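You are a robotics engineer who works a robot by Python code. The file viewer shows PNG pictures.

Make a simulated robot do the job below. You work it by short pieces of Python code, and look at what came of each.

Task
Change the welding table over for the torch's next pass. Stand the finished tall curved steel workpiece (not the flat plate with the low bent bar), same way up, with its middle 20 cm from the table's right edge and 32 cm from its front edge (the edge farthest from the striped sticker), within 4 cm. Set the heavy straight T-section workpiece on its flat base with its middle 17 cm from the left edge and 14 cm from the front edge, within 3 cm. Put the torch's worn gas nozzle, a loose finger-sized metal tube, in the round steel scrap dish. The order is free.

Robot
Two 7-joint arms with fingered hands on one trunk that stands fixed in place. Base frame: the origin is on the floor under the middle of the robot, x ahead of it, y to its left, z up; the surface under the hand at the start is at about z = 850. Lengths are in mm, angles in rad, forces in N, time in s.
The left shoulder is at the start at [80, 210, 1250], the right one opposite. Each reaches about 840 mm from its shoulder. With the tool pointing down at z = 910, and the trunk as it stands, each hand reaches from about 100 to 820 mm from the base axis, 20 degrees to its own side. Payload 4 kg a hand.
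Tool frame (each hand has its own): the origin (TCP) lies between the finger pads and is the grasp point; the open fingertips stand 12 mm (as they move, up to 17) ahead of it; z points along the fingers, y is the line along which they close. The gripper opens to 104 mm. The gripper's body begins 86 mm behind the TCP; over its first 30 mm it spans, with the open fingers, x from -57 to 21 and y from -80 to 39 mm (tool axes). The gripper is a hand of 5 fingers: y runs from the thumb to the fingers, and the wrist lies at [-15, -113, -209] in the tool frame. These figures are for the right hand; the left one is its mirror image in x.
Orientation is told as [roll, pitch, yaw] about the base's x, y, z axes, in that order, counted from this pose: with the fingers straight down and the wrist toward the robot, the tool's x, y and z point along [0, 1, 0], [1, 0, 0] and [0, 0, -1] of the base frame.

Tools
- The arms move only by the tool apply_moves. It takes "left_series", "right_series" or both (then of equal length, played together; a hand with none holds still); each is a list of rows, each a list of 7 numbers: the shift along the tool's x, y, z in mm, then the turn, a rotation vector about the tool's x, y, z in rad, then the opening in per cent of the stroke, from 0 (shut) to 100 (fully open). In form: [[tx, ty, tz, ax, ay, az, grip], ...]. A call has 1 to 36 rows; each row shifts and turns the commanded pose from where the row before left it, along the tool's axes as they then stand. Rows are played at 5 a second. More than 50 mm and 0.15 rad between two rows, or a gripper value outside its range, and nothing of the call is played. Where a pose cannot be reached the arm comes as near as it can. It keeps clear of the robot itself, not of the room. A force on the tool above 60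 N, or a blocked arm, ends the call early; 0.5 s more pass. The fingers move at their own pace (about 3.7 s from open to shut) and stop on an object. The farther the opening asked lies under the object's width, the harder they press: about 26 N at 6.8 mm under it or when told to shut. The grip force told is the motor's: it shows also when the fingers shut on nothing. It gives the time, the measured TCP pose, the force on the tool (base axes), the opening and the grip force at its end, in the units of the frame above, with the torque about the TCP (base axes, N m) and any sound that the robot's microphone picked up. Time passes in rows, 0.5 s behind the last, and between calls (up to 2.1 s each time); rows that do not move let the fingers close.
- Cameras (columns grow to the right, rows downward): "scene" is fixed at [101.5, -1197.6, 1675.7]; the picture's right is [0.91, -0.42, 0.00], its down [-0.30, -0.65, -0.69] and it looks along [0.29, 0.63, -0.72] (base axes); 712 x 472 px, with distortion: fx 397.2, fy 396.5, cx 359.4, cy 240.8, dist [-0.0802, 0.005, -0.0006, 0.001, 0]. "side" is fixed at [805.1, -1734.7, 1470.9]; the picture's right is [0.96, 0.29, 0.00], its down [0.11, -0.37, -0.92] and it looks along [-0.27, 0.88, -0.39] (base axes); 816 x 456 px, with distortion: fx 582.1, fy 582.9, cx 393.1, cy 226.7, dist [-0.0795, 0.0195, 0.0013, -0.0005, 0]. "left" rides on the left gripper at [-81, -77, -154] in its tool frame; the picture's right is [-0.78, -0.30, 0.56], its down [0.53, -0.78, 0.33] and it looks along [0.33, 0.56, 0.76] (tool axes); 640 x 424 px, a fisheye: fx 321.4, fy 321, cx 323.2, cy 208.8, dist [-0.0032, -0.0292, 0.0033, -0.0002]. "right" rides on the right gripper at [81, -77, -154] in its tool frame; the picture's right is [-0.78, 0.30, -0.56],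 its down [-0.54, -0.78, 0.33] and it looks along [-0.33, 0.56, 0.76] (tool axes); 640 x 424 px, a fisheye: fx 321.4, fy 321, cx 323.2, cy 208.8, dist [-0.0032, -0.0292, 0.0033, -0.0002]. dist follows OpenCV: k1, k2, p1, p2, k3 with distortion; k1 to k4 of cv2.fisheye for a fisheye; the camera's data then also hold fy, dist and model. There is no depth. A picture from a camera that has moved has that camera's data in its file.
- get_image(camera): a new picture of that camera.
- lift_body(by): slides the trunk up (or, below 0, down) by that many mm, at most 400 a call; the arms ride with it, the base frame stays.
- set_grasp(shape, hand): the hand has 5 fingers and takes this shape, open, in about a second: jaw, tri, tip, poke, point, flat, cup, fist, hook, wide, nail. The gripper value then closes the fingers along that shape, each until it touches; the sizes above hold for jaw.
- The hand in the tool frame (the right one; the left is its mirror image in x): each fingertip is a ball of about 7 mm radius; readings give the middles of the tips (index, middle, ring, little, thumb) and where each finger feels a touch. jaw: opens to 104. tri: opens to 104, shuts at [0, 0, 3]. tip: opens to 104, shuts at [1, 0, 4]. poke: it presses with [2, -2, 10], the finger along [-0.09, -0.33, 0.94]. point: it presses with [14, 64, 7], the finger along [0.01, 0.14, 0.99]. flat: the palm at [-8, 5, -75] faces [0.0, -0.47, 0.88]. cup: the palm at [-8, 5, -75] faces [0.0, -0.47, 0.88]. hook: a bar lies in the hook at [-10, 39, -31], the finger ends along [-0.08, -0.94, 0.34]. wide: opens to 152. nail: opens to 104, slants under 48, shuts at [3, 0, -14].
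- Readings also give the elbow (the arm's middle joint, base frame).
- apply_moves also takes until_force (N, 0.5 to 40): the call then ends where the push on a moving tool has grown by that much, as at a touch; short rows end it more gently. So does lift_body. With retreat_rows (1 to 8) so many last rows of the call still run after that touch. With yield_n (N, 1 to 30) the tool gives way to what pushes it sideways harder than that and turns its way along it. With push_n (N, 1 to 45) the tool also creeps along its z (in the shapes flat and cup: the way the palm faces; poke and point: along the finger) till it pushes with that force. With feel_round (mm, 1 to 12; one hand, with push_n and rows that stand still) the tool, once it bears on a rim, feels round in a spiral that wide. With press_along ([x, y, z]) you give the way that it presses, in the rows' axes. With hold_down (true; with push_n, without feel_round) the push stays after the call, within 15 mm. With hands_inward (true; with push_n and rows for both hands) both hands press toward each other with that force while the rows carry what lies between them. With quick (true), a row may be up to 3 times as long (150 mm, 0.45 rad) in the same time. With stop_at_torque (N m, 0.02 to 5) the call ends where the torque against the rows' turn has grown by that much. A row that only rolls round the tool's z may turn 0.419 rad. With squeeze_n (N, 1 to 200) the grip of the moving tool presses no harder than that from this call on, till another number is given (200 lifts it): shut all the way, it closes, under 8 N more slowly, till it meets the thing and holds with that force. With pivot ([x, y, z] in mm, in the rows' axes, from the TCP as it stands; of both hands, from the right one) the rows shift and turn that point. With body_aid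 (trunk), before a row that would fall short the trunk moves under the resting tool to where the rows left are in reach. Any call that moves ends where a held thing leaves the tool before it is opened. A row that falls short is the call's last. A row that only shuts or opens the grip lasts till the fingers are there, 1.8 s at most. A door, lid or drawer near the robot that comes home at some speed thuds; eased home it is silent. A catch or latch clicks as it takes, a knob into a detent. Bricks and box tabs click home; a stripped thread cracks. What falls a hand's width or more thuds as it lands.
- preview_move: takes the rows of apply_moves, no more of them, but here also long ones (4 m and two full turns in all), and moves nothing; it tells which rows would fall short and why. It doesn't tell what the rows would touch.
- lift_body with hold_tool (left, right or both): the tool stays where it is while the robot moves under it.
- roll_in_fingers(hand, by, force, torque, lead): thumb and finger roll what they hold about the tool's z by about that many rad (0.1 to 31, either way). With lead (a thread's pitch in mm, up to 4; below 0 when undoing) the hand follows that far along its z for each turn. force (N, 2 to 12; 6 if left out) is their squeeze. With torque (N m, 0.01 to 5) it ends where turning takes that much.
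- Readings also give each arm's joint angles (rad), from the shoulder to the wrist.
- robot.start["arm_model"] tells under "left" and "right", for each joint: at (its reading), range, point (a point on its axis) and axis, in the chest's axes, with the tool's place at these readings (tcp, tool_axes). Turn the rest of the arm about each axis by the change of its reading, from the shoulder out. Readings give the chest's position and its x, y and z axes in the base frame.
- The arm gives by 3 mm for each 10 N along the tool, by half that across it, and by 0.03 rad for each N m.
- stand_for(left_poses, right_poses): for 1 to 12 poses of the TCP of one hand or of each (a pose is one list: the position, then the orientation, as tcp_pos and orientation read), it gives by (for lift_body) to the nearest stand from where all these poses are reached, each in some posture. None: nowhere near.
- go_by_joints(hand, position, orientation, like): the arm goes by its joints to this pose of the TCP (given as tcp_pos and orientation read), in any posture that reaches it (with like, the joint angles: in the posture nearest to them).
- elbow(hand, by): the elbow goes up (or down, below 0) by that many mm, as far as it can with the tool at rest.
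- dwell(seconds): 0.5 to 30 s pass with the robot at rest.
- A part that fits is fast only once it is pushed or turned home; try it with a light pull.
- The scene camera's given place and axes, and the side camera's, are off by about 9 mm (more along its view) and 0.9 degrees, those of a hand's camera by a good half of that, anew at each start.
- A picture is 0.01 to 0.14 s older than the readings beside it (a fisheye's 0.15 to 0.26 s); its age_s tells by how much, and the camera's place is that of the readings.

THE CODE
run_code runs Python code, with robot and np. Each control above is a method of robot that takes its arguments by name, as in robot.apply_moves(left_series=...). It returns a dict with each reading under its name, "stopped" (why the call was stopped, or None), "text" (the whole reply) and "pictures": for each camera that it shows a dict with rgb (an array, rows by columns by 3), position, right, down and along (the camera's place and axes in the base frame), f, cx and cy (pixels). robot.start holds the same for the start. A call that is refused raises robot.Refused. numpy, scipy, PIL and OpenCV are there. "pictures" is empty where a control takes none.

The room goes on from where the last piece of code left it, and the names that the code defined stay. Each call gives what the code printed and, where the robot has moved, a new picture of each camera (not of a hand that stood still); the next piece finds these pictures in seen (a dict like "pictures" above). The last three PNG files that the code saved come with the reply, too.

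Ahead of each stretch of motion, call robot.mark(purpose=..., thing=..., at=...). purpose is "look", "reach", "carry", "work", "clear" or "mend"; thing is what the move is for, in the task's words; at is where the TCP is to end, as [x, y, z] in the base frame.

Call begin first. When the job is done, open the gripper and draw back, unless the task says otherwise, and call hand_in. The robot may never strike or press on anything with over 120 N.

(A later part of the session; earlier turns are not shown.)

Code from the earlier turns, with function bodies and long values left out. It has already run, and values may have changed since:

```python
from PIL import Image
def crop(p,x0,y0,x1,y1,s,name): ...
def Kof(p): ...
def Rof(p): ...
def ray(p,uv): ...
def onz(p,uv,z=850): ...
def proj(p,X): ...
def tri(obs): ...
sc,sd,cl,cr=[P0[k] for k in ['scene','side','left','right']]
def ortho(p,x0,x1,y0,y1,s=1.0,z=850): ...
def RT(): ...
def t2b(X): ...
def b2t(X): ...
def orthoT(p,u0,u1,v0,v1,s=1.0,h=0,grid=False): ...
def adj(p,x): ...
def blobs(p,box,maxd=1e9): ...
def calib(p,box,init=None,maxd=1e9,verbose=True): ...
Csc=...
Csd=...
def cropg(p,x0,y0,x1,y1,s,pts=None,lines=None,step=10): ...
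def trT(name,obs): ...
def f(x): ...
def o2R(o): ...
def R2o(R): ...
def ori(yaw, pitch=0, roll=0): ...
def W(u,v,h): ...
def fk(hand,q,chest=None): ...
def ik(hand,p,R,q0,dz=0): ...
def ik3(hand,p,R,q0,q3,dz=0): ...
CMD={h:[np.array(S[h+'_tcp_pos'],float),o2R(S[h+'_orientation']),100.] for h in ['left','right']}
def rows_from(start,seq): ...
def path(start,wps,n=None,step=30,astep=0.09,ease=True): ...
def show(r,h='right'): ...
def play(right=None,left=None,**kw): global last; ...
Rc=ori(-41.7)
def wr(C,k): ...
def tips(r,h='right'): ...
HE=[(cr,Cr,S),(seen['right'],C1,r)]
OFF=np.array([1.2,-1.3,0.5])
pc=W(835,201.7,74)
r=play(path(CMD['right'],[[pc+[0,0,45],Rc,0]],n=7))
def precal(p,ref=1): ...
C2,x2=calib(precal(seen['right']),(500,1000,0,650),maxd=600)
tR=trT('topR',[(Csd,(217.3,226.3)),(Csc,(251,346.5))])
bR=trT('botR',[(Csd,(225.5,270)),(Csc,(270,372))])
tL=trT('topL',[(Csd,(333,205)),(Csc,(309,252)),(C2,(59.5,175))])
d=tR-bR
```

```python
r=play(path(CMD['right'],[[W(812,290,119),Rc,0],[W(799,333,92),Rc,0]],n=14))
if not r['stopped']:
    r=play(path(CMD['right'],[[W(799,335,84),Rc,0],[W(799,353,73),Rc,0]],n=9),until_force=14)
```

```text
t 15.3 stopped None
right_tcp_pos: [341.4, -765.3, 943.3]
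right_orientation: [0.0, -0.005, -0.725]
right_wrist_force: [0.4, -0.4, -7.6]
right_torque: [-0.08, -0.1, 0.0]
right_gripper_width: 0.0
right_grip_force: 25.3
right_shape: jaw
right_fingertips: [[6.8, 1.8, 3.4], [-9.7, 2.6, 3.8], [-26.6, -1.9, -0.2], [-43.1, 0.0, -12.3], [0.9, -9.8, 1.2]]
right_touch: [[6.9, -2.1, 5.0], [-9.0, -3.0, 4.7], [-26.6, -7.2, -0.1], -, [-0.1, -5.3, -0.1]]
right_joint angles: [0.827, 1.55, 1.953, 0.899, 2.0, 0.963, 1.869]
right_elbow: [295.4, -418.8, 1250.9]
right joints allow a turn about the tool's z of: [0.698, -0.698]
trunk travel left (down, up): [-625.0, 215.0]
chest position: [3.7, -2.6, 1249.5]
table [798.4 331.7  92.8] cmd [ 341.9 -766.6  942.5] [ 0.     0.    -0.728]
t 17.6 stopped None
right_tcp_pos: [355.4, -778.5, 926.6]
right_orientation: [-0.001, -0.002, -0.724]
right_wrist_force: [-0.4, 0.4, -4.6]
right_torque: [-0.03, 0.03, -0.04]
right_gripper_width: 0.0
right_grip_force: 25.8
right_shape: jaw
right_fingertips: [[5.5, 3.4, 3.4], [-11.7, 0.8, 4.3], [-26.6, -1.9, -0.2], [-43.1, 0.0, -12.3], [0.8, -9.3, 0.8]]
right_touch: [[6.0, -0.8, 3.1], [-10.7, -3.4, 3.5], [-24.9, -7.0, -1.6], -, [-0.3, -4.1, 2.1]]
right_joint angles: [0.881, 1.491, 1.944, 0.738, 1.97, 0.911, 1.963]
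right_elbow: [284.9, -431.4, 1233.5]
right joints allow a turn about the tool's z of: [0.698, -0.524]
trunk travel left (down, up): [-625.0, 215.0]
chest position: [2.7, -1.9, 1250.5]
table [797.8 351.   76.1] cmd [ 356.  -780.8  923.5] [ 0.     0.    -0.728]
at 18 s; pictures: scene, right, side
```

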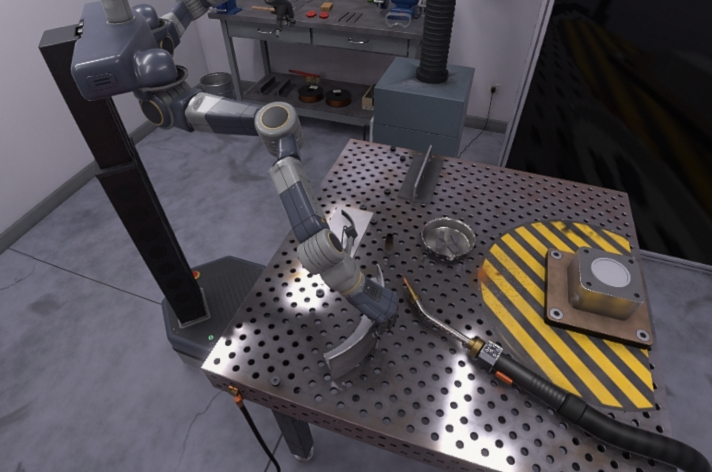

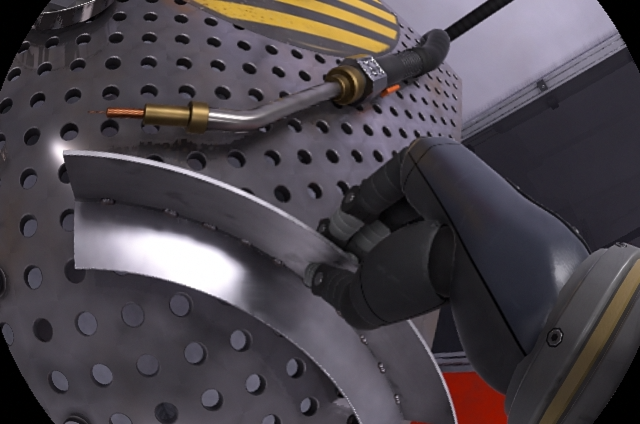

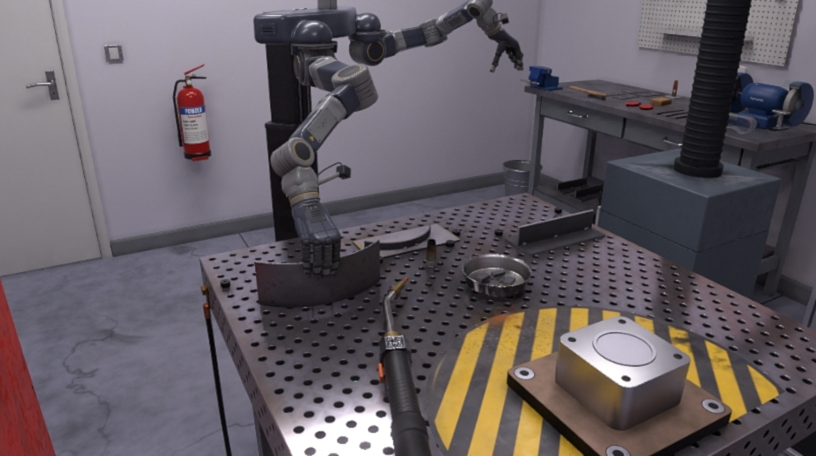

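```python
r=play(path(CMD['right'],[[W(799,357,68.5),Rc,0]],n=4,ease=False),until_force=7)
```

```text
t 19.1 stopped stopped in row 4 (right hand): the force on the tool changed by as much as was asked; the commanded pose now lies on the row's line, as far along as the tool got
right_tcp_pos: [357.0, -780.5, 925.5]
right_orientation: [-0.001, -0.002, -0.724]
right_wrist_force: [0.1, 0.9, -1.8]
right_torque: [-0.04, -0.04, -0.01]
right_gripper_width: 0.0
right_grip_force: 26.2
right_shape: jaw
right_fingertips: [[5.5, 3.4, 3.4], [-11.3, 1.1, 4.6], [-26.5, -2.0, -2.2], [-43.1, 0.0, -12.3], [0.8, -9.3, 0.8]]
right_touch: [[6.3, -1.0, 3.1], [-10.0, -4.4, 3.5], [-25.8, -6.9, -2.4], -, [-0.5, -4.1, 1.5]]
right_joint angles: [0.888, 1.485, 1.941, 0.717, 1.965, 0.908, 1.976]
right_elbow: [283.1, -430.5, 1229.9]
right joints allow a turn about the tool's z of: [0.698, -0.524]
trunk travel left (down, up): [-625.0, 215.0]
chest position: [3.2, 0.3, 1249.9]
stopped in row 4 (right hand): the force on the tool changed by as much as was asked; the commanded pose now lies on the row's line, as far along as the tool got
table [798.1 353.5  75. ] cmd [ 357.  -780.5  925.5] [-0.001 -0.002 -0.724]
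at 19 s; pictures: scene, side
```

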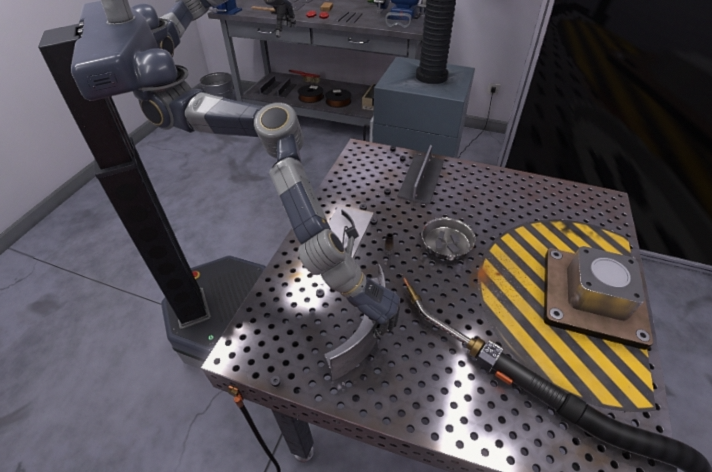

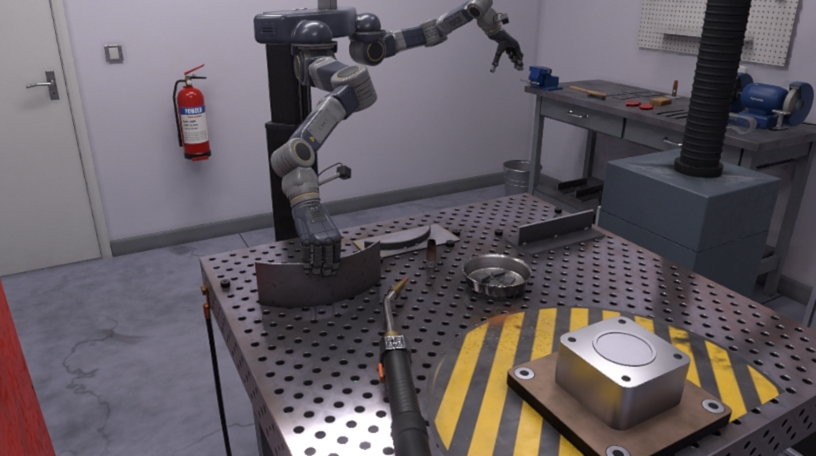

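```python
def arc(c,yaw,h,Rr=196.3):
    a=np.radians(np.linspace(-43.2,43.2,25)-yaw)
    cc=np.array(c)-196.3*np.array([-np.sin(np.radians(yaw)),np.cos(np.radians(yaw))])
    return t2b(np.c_[cc[0]+Rr*np.sin(a),cc[1]+Rr*np.cos(a),np.full(25,h)])
L=[arc((800,352),-2,0),arc((800,352),-2,100)]
cropg(wr(Csd,'side'),240,225,420,320,7,lines=L).save('a.png')
cropg(wr(Csc,'scene'),310,250,420,395,7,lines=L).save('b.png')
```

```text
at 19 s; pictures: a.png, b.png
```

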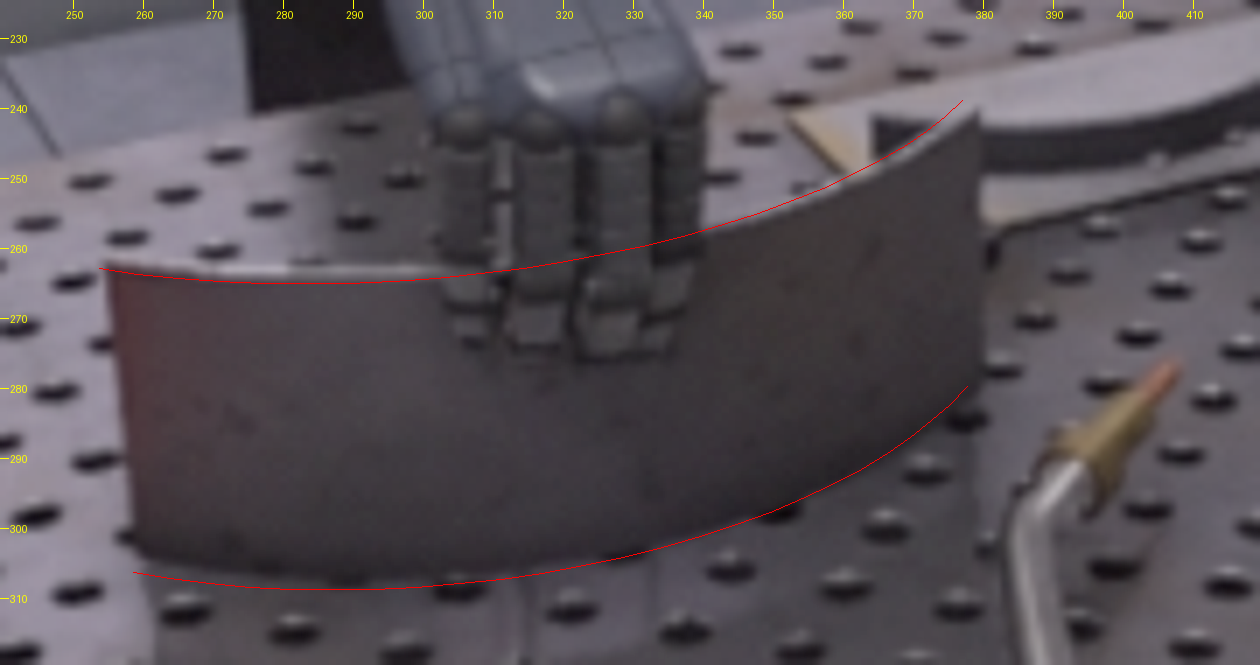

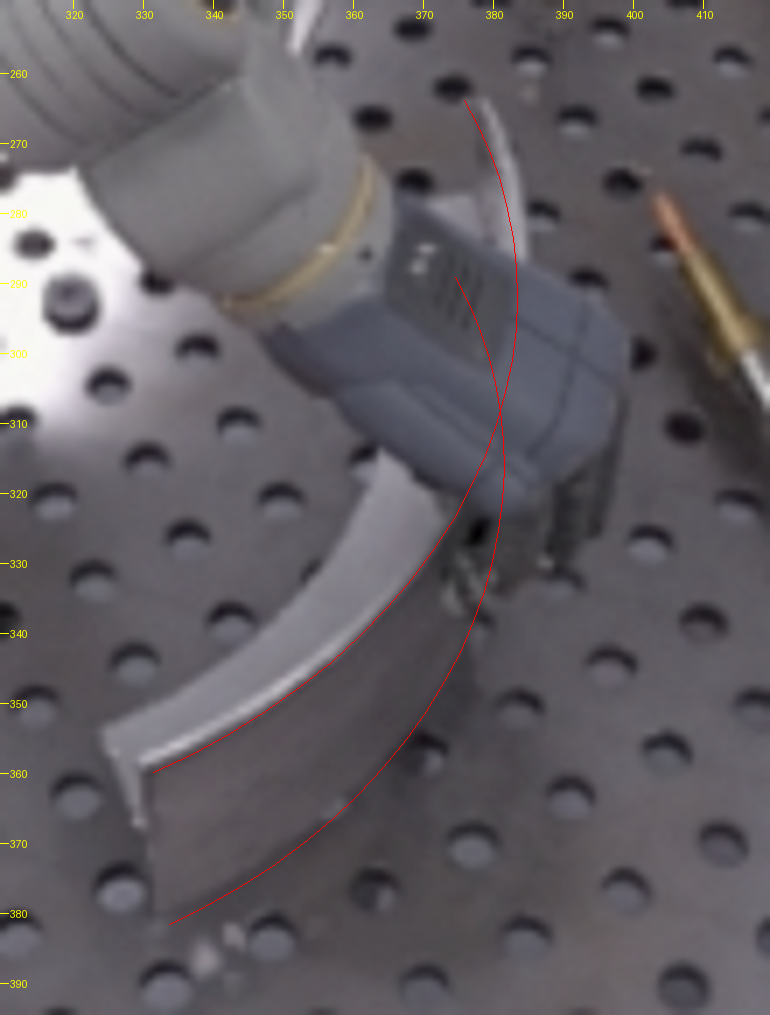

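```python
p,R,_=CMD['right']
robot.mark(purpose='clear',thing='tall curved steel workpiece',at=(p+[0,0,55]).tolist())
r=play([[p,R,28]]+path([p,R,28],[[p+[0,0,55],R,50]],n=5))
Rn=ori(-20)
pn=W(525.2,299.4,52)+Rn@[2,0,0]
robot.mark(purpose='reach',thing='worn gas nozzle',at=pn.tolist())
if not r['stopped']:
    r=play(path(CMD['right'],[[W(590,312,132),ori(-25),52],[pn+[0,0,42],Rn,52]],n=15))
```

```text
t 22.8 stopped None
right_tcp_pos: [357.5, -777.9, 977.7]
right_orientation: [0.0, -0.002, -0.724]
right_wrist_force: [0.5, 0.6, -0.6]
right_torque: [0.0, -0.01, -0.02]
right_gripper_width: 51.5
right_grip_force: 0.0
right_shape: jaw
right_fingertips: [[5.2, 33.1, 4.3], [-12.4, 33.0, 4.3], [-27.8, 33.1, 0.6], [-43.4, 35.4, -11.5], [-1.4, -33.4, 3.2]]
right_joint angles: [0.853, 1.585, 1.906, 0.792, 1.92, 0.99, 2.005]
right_elbow: [293.2, -425.4, 1258.8]
right joints allow a turn about the tool's z of: [0.698, -0.524]
trunk travel left (down, up): [-625.0, 215.0]
chest position: [3.2, 0.3, 1249.9]
table [795.9 352.  127.2] cmd [ 357.  -780.5  980.5] [-0.001 -0.002 -0.724]
t 26.5 stopped None
right_tcp_pos: [512.6, -545.9, 943.1]
right_orientation: [0.001, -0.002, -0.351]
right_wrist_force: [-0.4, -0.7, -0.1]
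right_torque: [-0.01, 0.01, 0.01]
right_gripper_width: 53.1
right_grip_force: 0.0
right_shape: jaw
right_fingertips: [[5.8, 33.8, 4.0], [-10.5, 33.6, 4.1], [-28.4, 34.0, -0.4], [-42.2, 37.1, -12.4], [0.5, -34.9, 3.0]]
right_joint angles: [0.192, 1.644, 2.04, 1.293, 2.075, 0.935, 1.693]
right_elbow: [375.2, -249.3, 1282.6]
right joints allow a turn about the tool's z of: [0.698, -1.396]
trunk travel left (down, up): [-625.0, 215.0]
chest position: [4.0, -0.4, 1250.1]
table [522.4 296.7  92.6] cmd [ 513.2 -547.9  944.5] [ 0.     0.    -0.349]
at 27 s; pictures: scene, right, side
```

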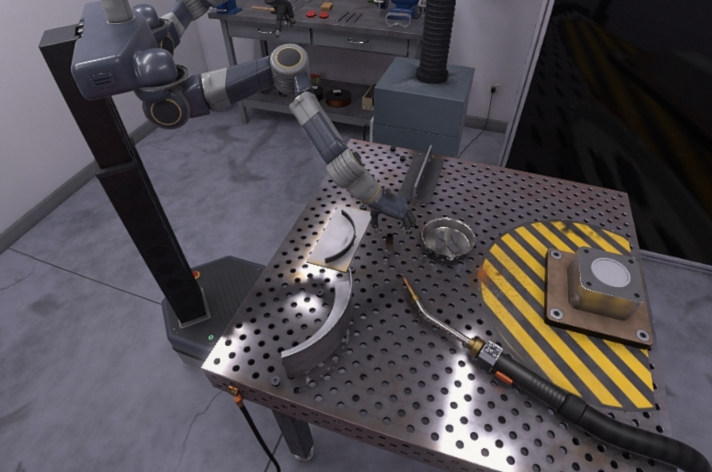

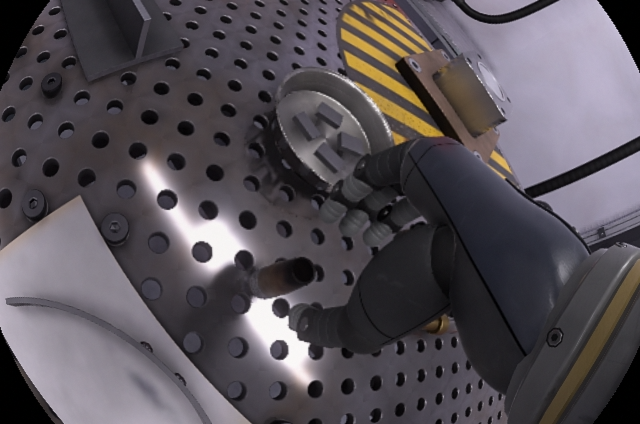

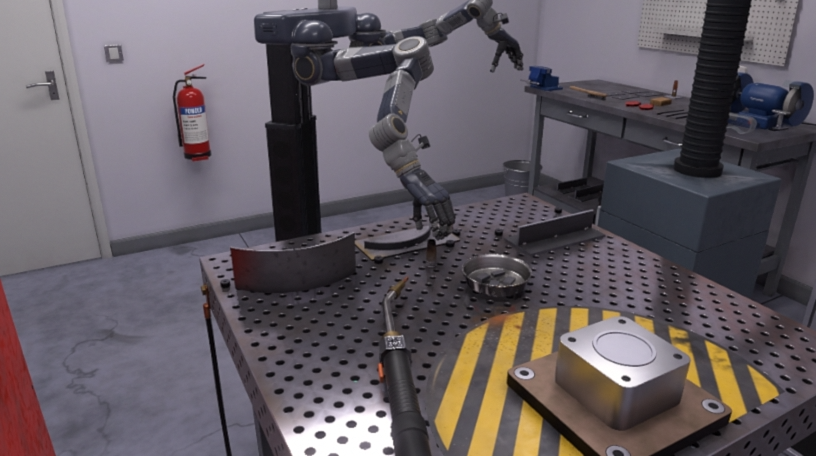

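```python
C3,x3=calib(precal(seen['right']),(150,800,100,650),maxd=600); HE.append((seen['right'],C3,r))
cropg(wr(Csd,'side'),205,215,405,320,7,lines=L).save('a.png')
cropg(wr(Csc,'scene'),260,250,400,395,7,lines=L).save('b.png')
cropg(C3,200,60,450,360,4,pts=np.vstack([tips(r)-OFF,t2b([[525.2,299.4,68],[525.2,299.4,0]])])).save('c.png')
```

```text
86 128 rms 0.8627655012517642 [ 1.011 -0.997  1.343] [-0.235  0.127  0.013]
at 27 s; pictures: a.png, b.png, c.png
```

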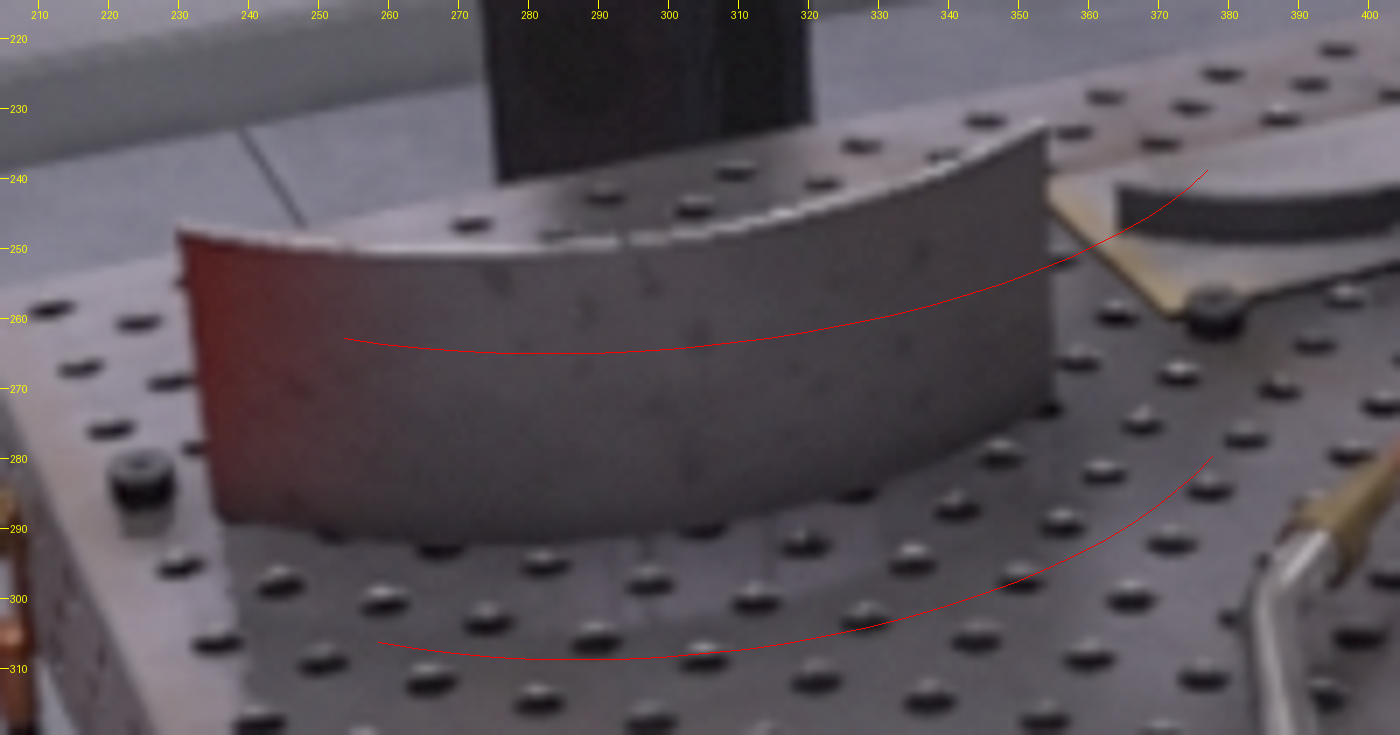

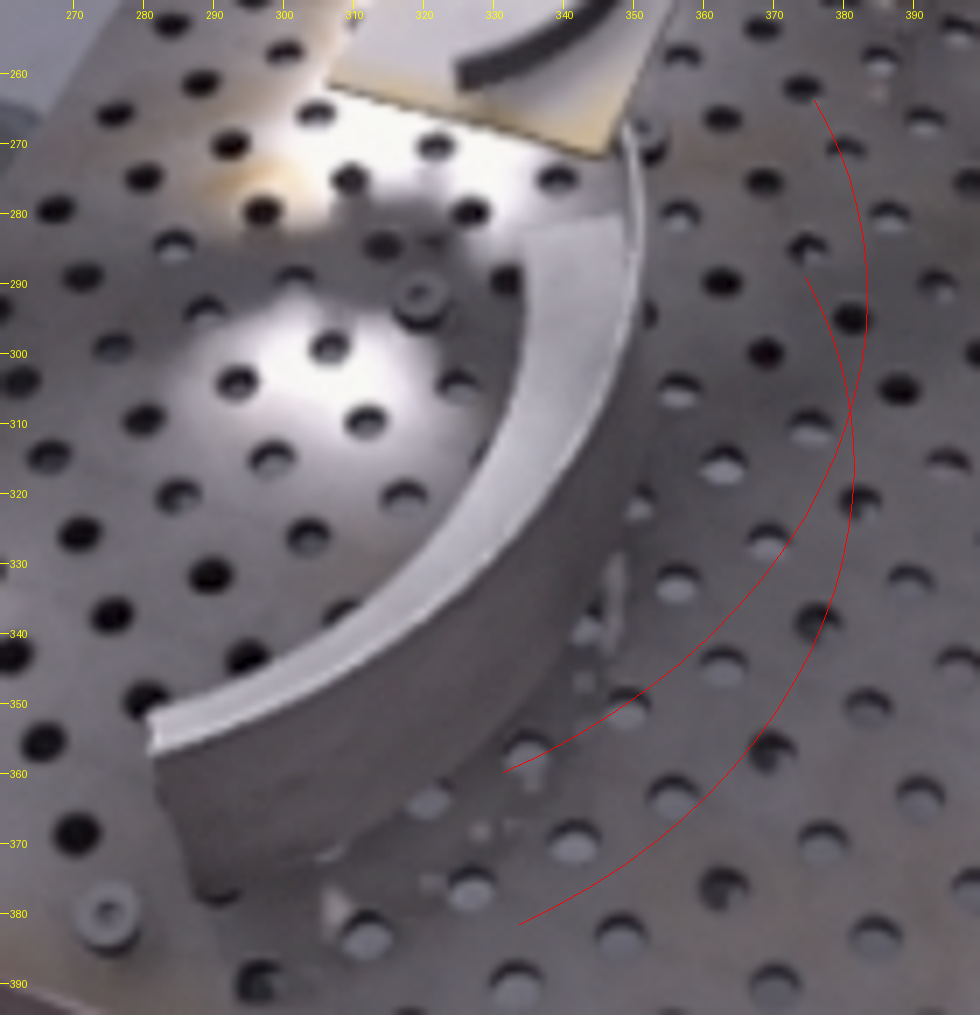

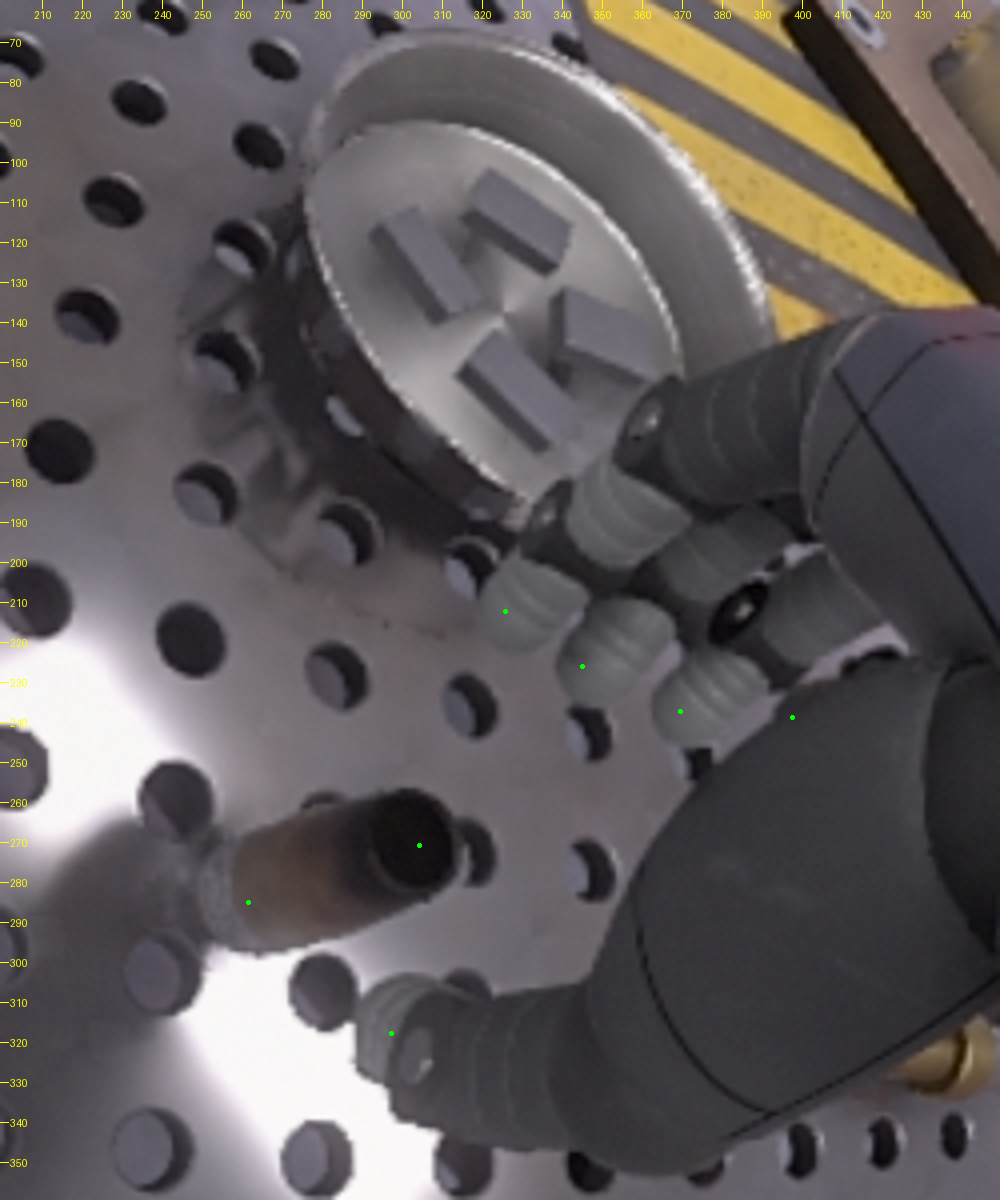

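```python
tR=trT('topR',[(Csd,(230,247)),(Csc,(281,357))])
tL=trT('topL',[(Csd,(353.7,232)),(Csc,(348.5,267.5))])
d=(tR-tL)[:2];yw=np.degrees(np.arctan2(d[1],d[0]));mid=(tR+tL)[:2]/2+53.2*np.array([-d[1],d[0]])/np.linalg.norm(d);print(mid,yw,np.linalg.norm(d))
g=robot.get_image(camera='scene');print(g['text'][:200])
im=g['pictures']['scene']['rgb']
df=np.abs(im.astype(int)-seen['scene']['rgb']).astype(np.uint8)
df0=np.abs(im.astype(int)-sc['rgb']).astype(np.uint8)
Image.fromarray(np.vstack([np.clip(df*4.,0,255),np.clip(df0*3.,0,255)]).astype(np.uint8)).resize((1068,1416)).save('a.png')
print(r['text'])
```

```text
topR [958.8 196.8  99.7] [ 131.3 -781.2  949.7] [array([-0.3,  0.2]), array([ 0.1, -0.4])]
topL [694.  244.7  98.9] [ 353.  -628.6  948.9] [array([-0.3,  0.3]), array([ 0.1, -0.3])]
[835.841 273.081] -10.254938662353597 269.0938522155715
taken
time: 26.5
left_tcp_pos: [548.9, 330.8, 1189.1]
left_orientation: [-0.004, -0.003, 0.784]
left_wrist_force: [0.4, 0.4, 0.1]
left_torque: [0.01, -0.01, 0.0]
left_gripper_width: 103.6
left_grip_force: 0.0
left_shape: jaw
left_fingertips: [[-5.5, 58.3, 3.1], [11.2, 58.9, 4.0], [28.4, 60.5, 0.8], [43.2, 56.7, -18.4], [0.7, -58.9, 1.4]]
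left_joint angles: [0.906, 1.737, -1.197, 1.536, 1.066, -1.805, 1.269]
left_elbow: [249.8, 455.9, 1294.2]
right_tcp_pos: [512.6, -545.9, 943.1]
right_orientation: [0.001, -0.002, -0.351]
right_wrist_force: [-0.4, -0.7, -0.1]
right_torque: [-0.01, 0.01, 0.01]
right_gripper_width: 53.1
right_grip_force: 0.0
right_shape: jaw
right_fingertips: [[5.8, 33.8, 4.0], [-10.5, 33.6, 4.1], [-28.4, 34.0, -0.4], [-42.2, 37.1, -12.4], [0.5, -34.9, 3.0]]
right_joint angles: [0.192, 1.644, 2.04, 1.293, 2.075, 0.935, 1.693]
right_elbow: [375.2, -249.3, 1282.6]
right joints allow a turn about the tool's z of: [0.698, -1.396]
trunk travel left (down, up): [-625.0, 215.0]
chest position: [4.0, -0.4, 1250.1]
chest axes: [[1.0, 0.0, -0.003], [0.0, 1.0, 0.0], [0.003, 0.0, 1.0]]
at 27 s; pictures: a.png
```

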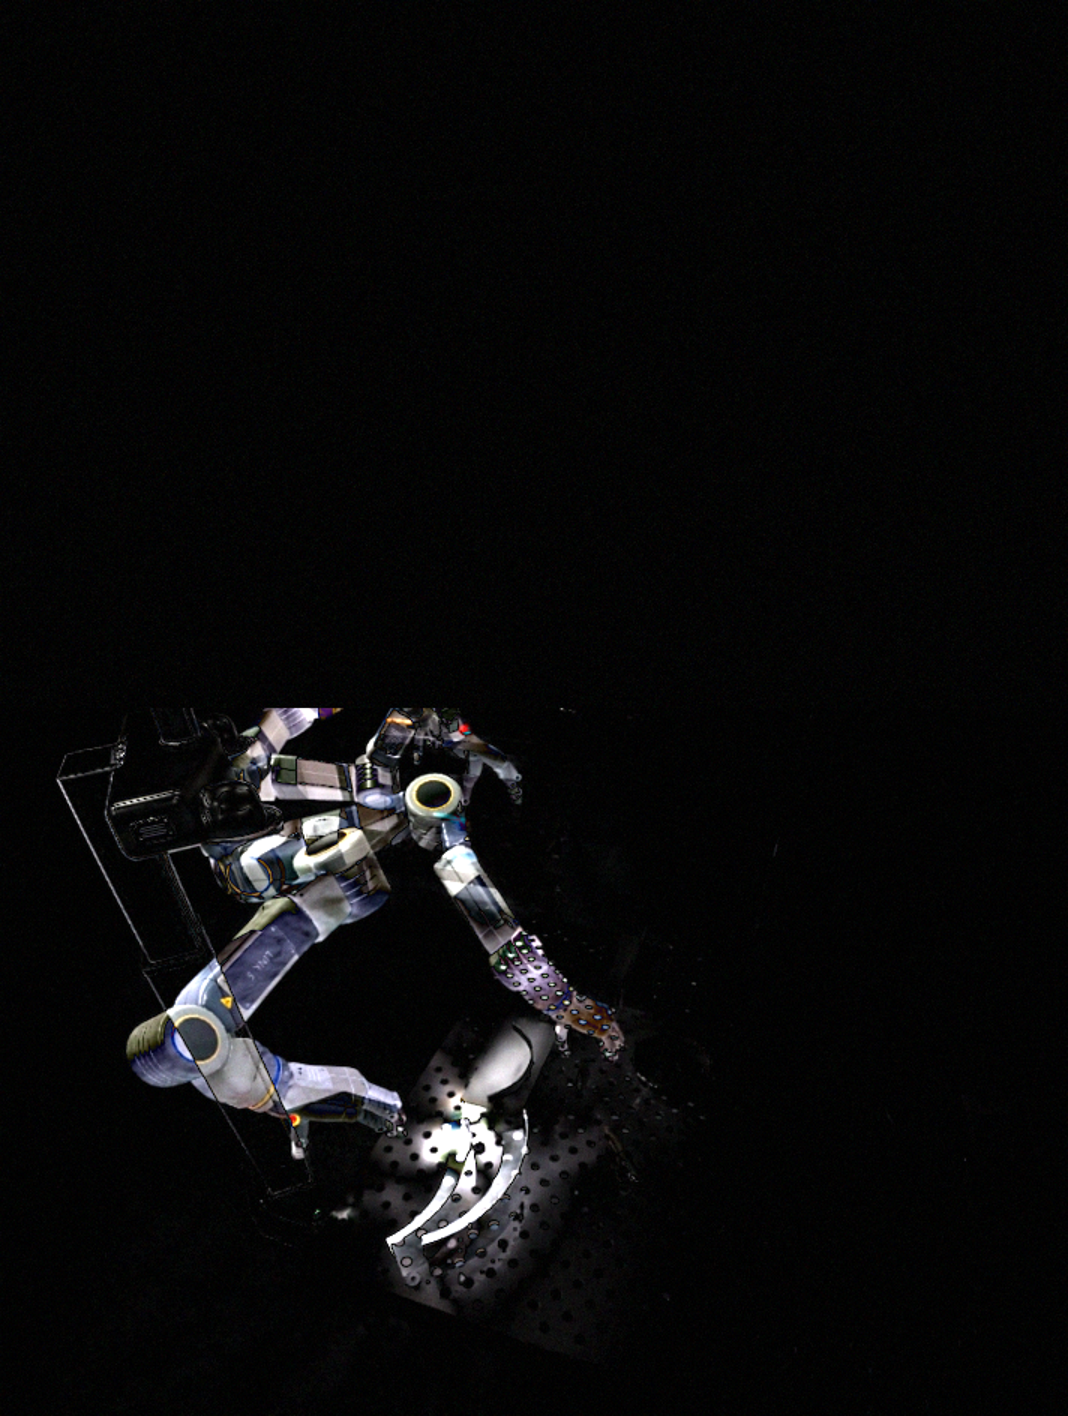

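```python
robot.mark(purpose='reach',thing='worn gas nozzle',at=pn.tolist())
r=play(path(CMD['right'],[[pn,Rn,42]],n=6),until_force=4)
if not r['stopped']:
    r=play([[pn,Rn,0]]*3,squeeze_n=8)
```

```text
t 28.6 stopped None
right_tcp_pos: [513.1, -549.4, 900.8]
right_orientation: [0.001, -0.002, -0.351]
right_wrist_force: [-0.2, -0.5, -0.2]
right_torque: [0.02, 0.03, 0.02]
right_gripper_width: 43.5
right_grip_force: 0.0
right_shape: jaw
right_fingertips: [[5.8, 27.4, 4.3], [-10.9, 29.2, 4.4], [-28.4, 29.2, -0.4], [-43.1, 31.9, -12.3], [0.1, -30.6, 2.9]]
right_joint angles: [0.225, 1.553, 2.087, 1.227, 2.152, 0.883, 1.648]
right_elbow: [377.4, -260.7, 1254.3]
right joints allow a turn about the tool's z of: [0.524, -1.222]
trunk travel left (down, up): [-625.0, 215.0]
chest position: [4.1, -0.4, 1250.1]
table [524.5 299.5  50.3] cmd [ 513.2 -547.9  902.5] [ 0.     0.    -0.349]
t 31.1 stopped None
right_tcp_pos: [513.0, -549.2, 901.2]
right_orientation: [0.001, -0.002, -0.351]
right_wrist_force: [-0.3, 0.3, 0.0]
right_mean force: [-0.33, 0.1, 0.11]
right_torque: [0.05, -0.05, -0.03]
right_gripper_width: 14.7
right_grip_force: 6.8
right_shape: jaw
right_fingertips: [[6.0, 16.8, 3.7], [-11.2, 12.7, 4.0], [-28.3, 8.9, -0.2], [-41.9, 11.3, -12.0], [0.1, -15.3, 2.7]]
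right_touch: [[4.9, 10.7, 4.0], [-7.3, 9.0, 3.5], -, -, [1.4, -8.6, 4.2]]
right_joint angles: [0.225, 1.555, 2.086, 1.227, 2.152, 0.883, 1.648]
right_elbow: [377.4, -260.7, 1254.3]
right joints allow a turn about the tool's z of: [0.524, -1.222]
trunk travel left (down, up): [-625.0, 215.0]
chest position: [3.9, -0.3, 1250.1]
table [524.4 299.3  50.7] cmd [ 513.2 -547.9  902.5] [ 0.     0.    -0.349]
at 31 s; pictures: scene, right, side
```

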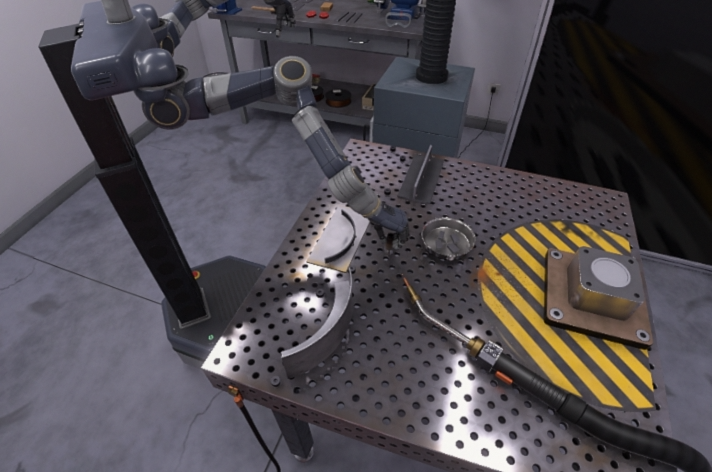

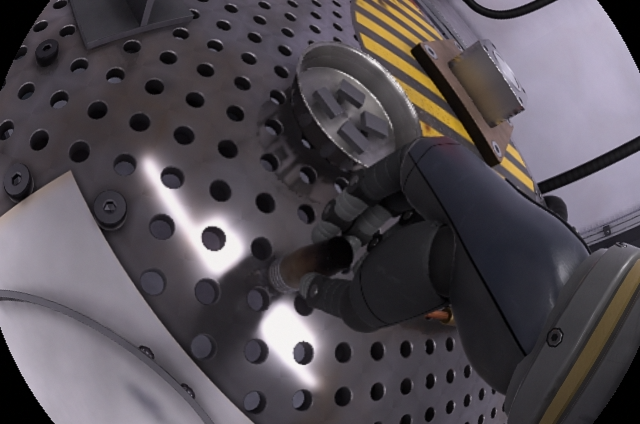

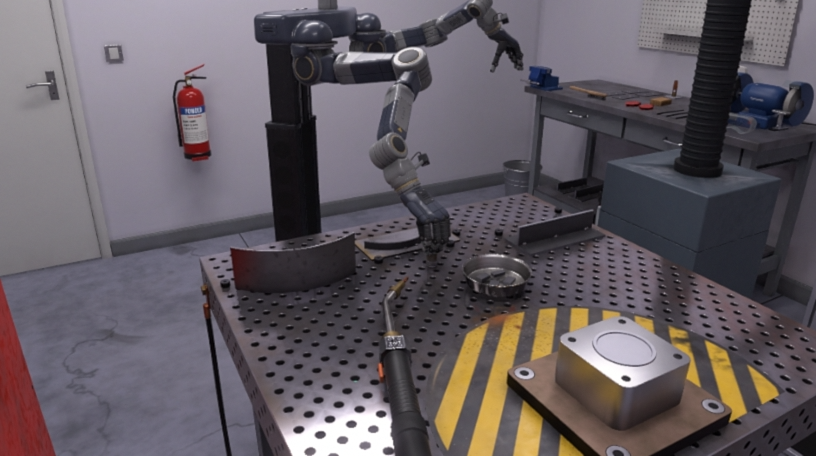

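```python
pd=W(453,410,55)+Rn@[2,0,0]
robot.mark(purpose='carry',thing='worn gas nozzle',at=pd.tolist())
r=play(path(CMD['right'],[[pn+[2,0,30],Rn,0],[0.6*pn+0.4*pd+[0,0,68],Rn,0],[pd+[0,0,52],Rn,0]],n=16))
C4,x4=calib(precal(seen['right']),(100,700,150,650),maxd=600)
cropg(C4,170,130,430,380,4,pts=np.vstack([tips(r)-OFF,t2b([[453,410,55],[453,410,123],[453,410,3]])])).save('c.png')
Image.fromarray(orthoT(C4,360,540,360,540,5,h=3)).save('a.png')
Image.fromarray(np.hstack([cropg(wr(Csd,'side'),440,210,540,305,7,pts=t2b([[453,410,55]])),cropg(wr(Csc,'scene'),390,175,490,270,7,pts=t2b([[453,410,55]]))])).save('b.png')
```

```text
t 35.5 stopped None
right_tcp_pos: [643.6, -577.8, 954.9]
right_orientation: [0.001, -0.002, -0.351]
right_wrist_force: [0.8, 0.7, -1.1]
right_torque: [0.01, -0.03, 0.01]
right_gripper_width: 13.3
right_grip_force: 8.4
right_shape: jaw
right_fingertips: [[6.0, 16.8, 3.7], [-10.3, 11.4, 4.5], [-28.7, 7.8, 0.1], [-42.4, 9.2, -12.9], [1.6, -15.1, 2.7]]
right_touch: [[6.3, 10.8, 3.6], [-6.1, 9.4, 4.3], -, -, [2.2, -9.8, 4.1]]
right_joint angles: [0.401, 1.506, 1.906, 0.524, 1.759, 0.827, 2.368]
right_elbow: [363.4, -308.9, 1234.9]
right joints allow a turn about the tool's z of: [0.349, -0.349]
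trunk travel left (down, up): [-625.0, 215.0]
chest position: [4.4, -0.7, 1250.1]
table [451.9 411.6 104.4] cmd [ 642.3 -575.5  957.5] [ 0.     0.    -0.349]
58 83 rms 1.1163227183521014 [ 1.98  -0.643  2.084] [-0.127  0.395 -0.036]
at 35 s; pictures: scene, right, side, c.png, a.png, b.png
```

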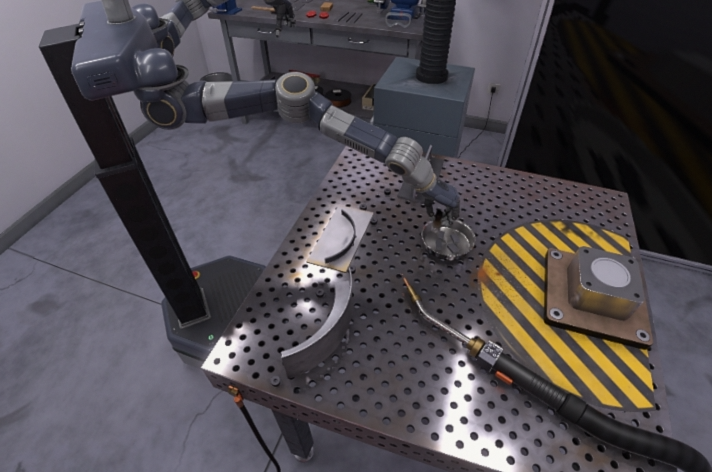

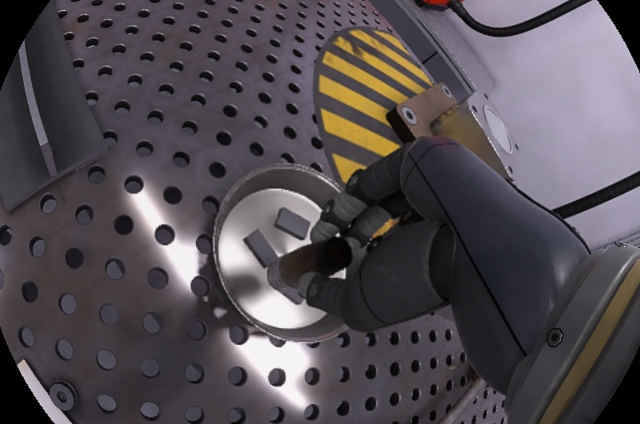

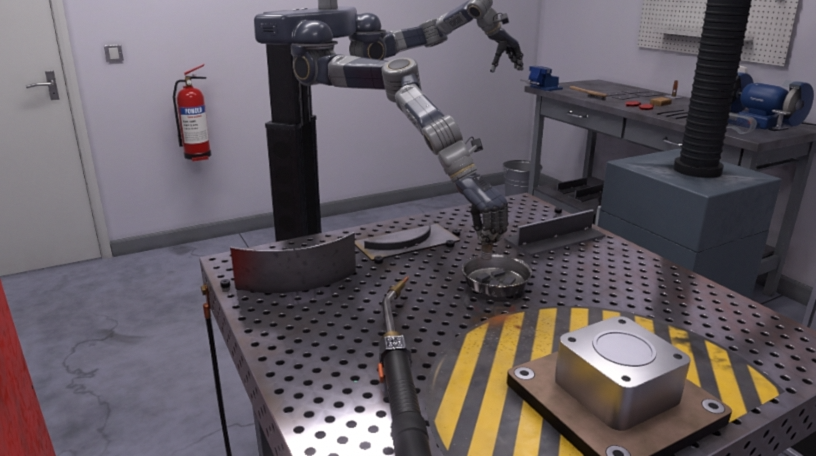

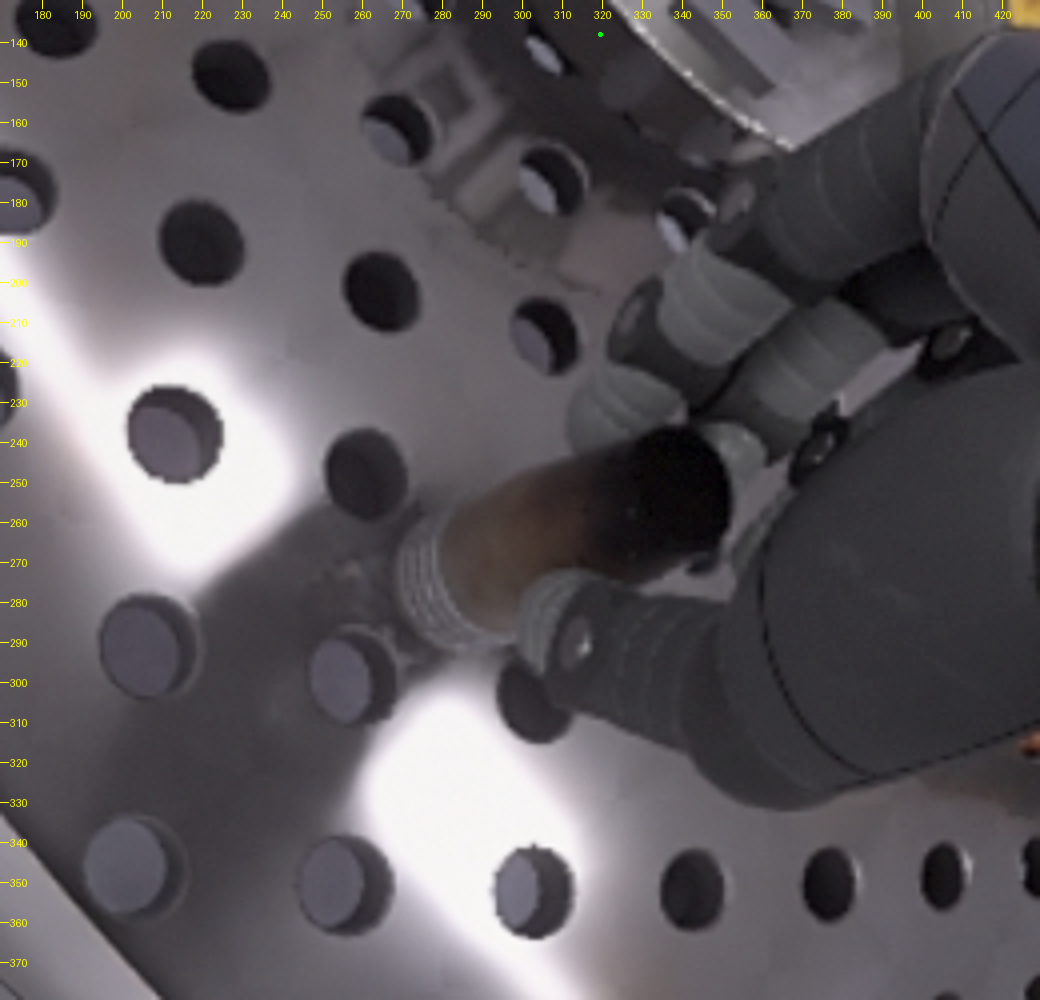

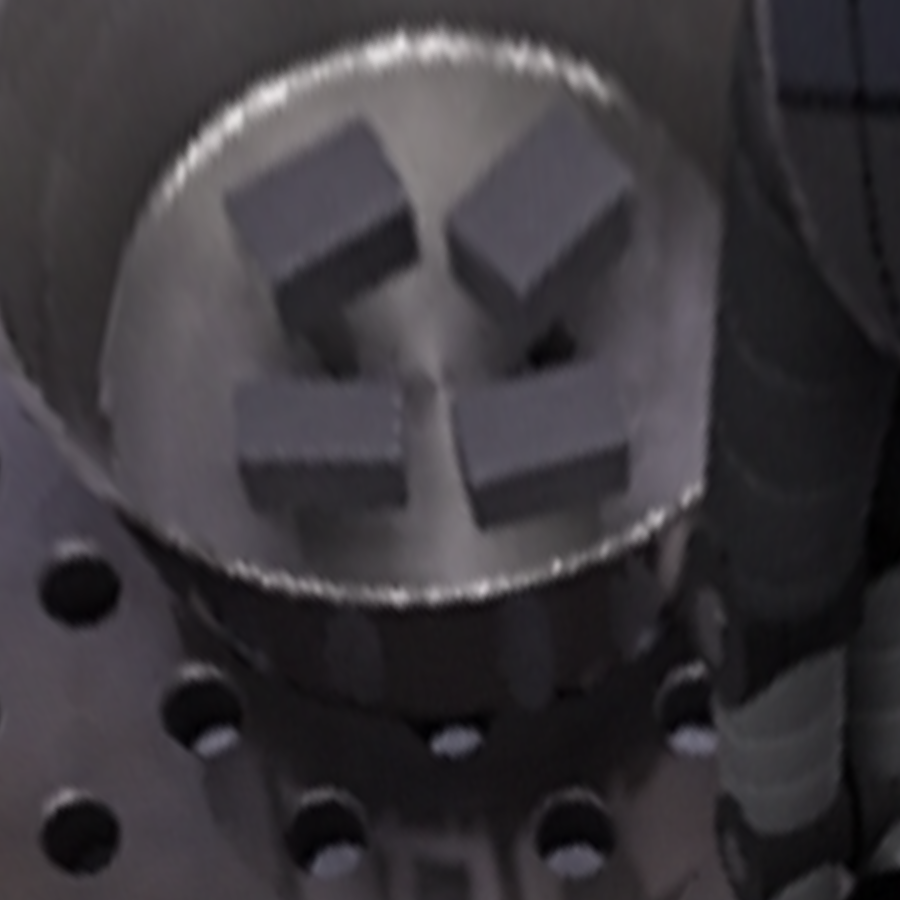

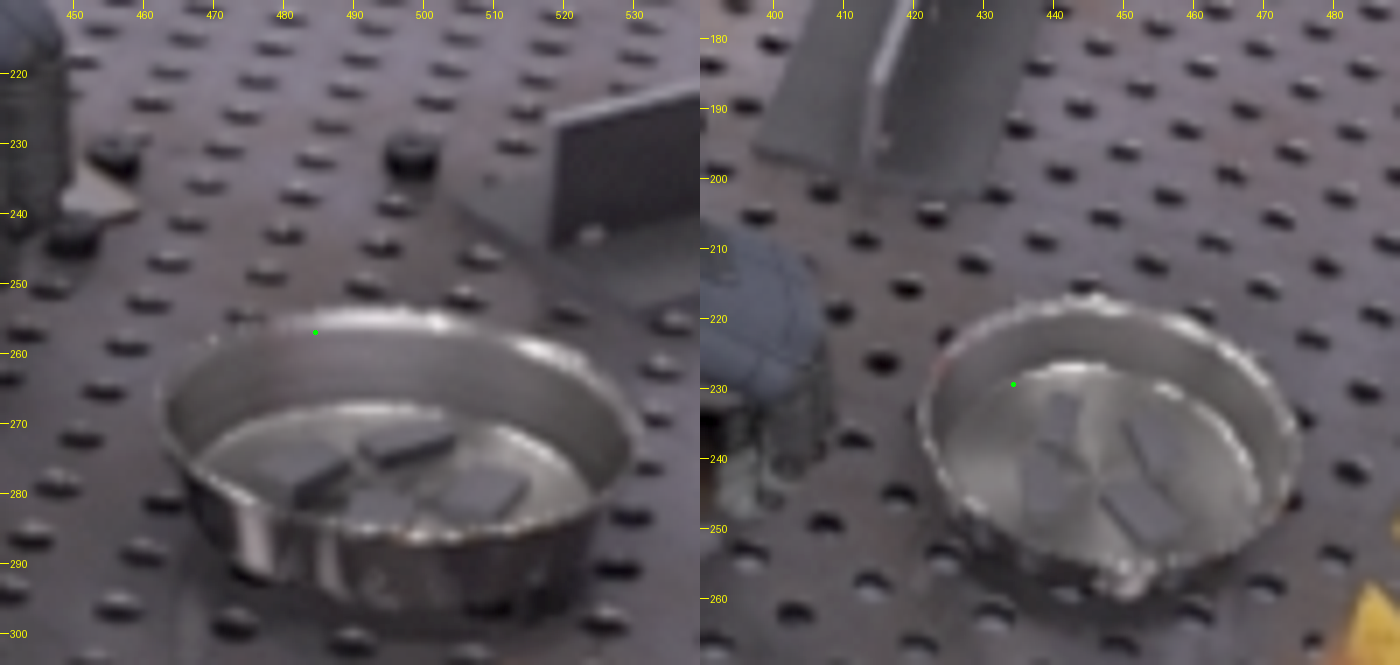

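```python
C5,x5=calib(precal(seen['right']),(100,700,150,650),maxd=600)
def circ(u,v,h,rr): a=np.linspace(0,2*np.pi,40); return t2b(np.c_[u+rr*np.cos(a),v+rr*np.sin(a),np.full(40,h)])
cropg(C5,190,140,400,360,5,pts=tips(r)-OFF,lines=[circ(453,411,54,11),circ(453,411,122,8),circ(453,411,3,11),circ(451.5,449.7,42,74)]).save('c.png')
Image.fromarray(orthoT(C5,360,540,360,540,5,h=3)).save('a.png')
Image.fromarray(np.hstack([cropg(wr(Csd,'side'),440,210,540,305,7,pts=t2b([[453,411,54]])),cropg(wr(Csc,'scene'),390,175,490,270,7,pts=t2b([[453,411,54]]))])).save('b.png')
```

```text
90 111 rms 0.8660832406490114 [-1.23   0.392  0.605] [-0.593 -0.379  0.023]
at 35 s; pictures: c.png, a.png, b.png
```

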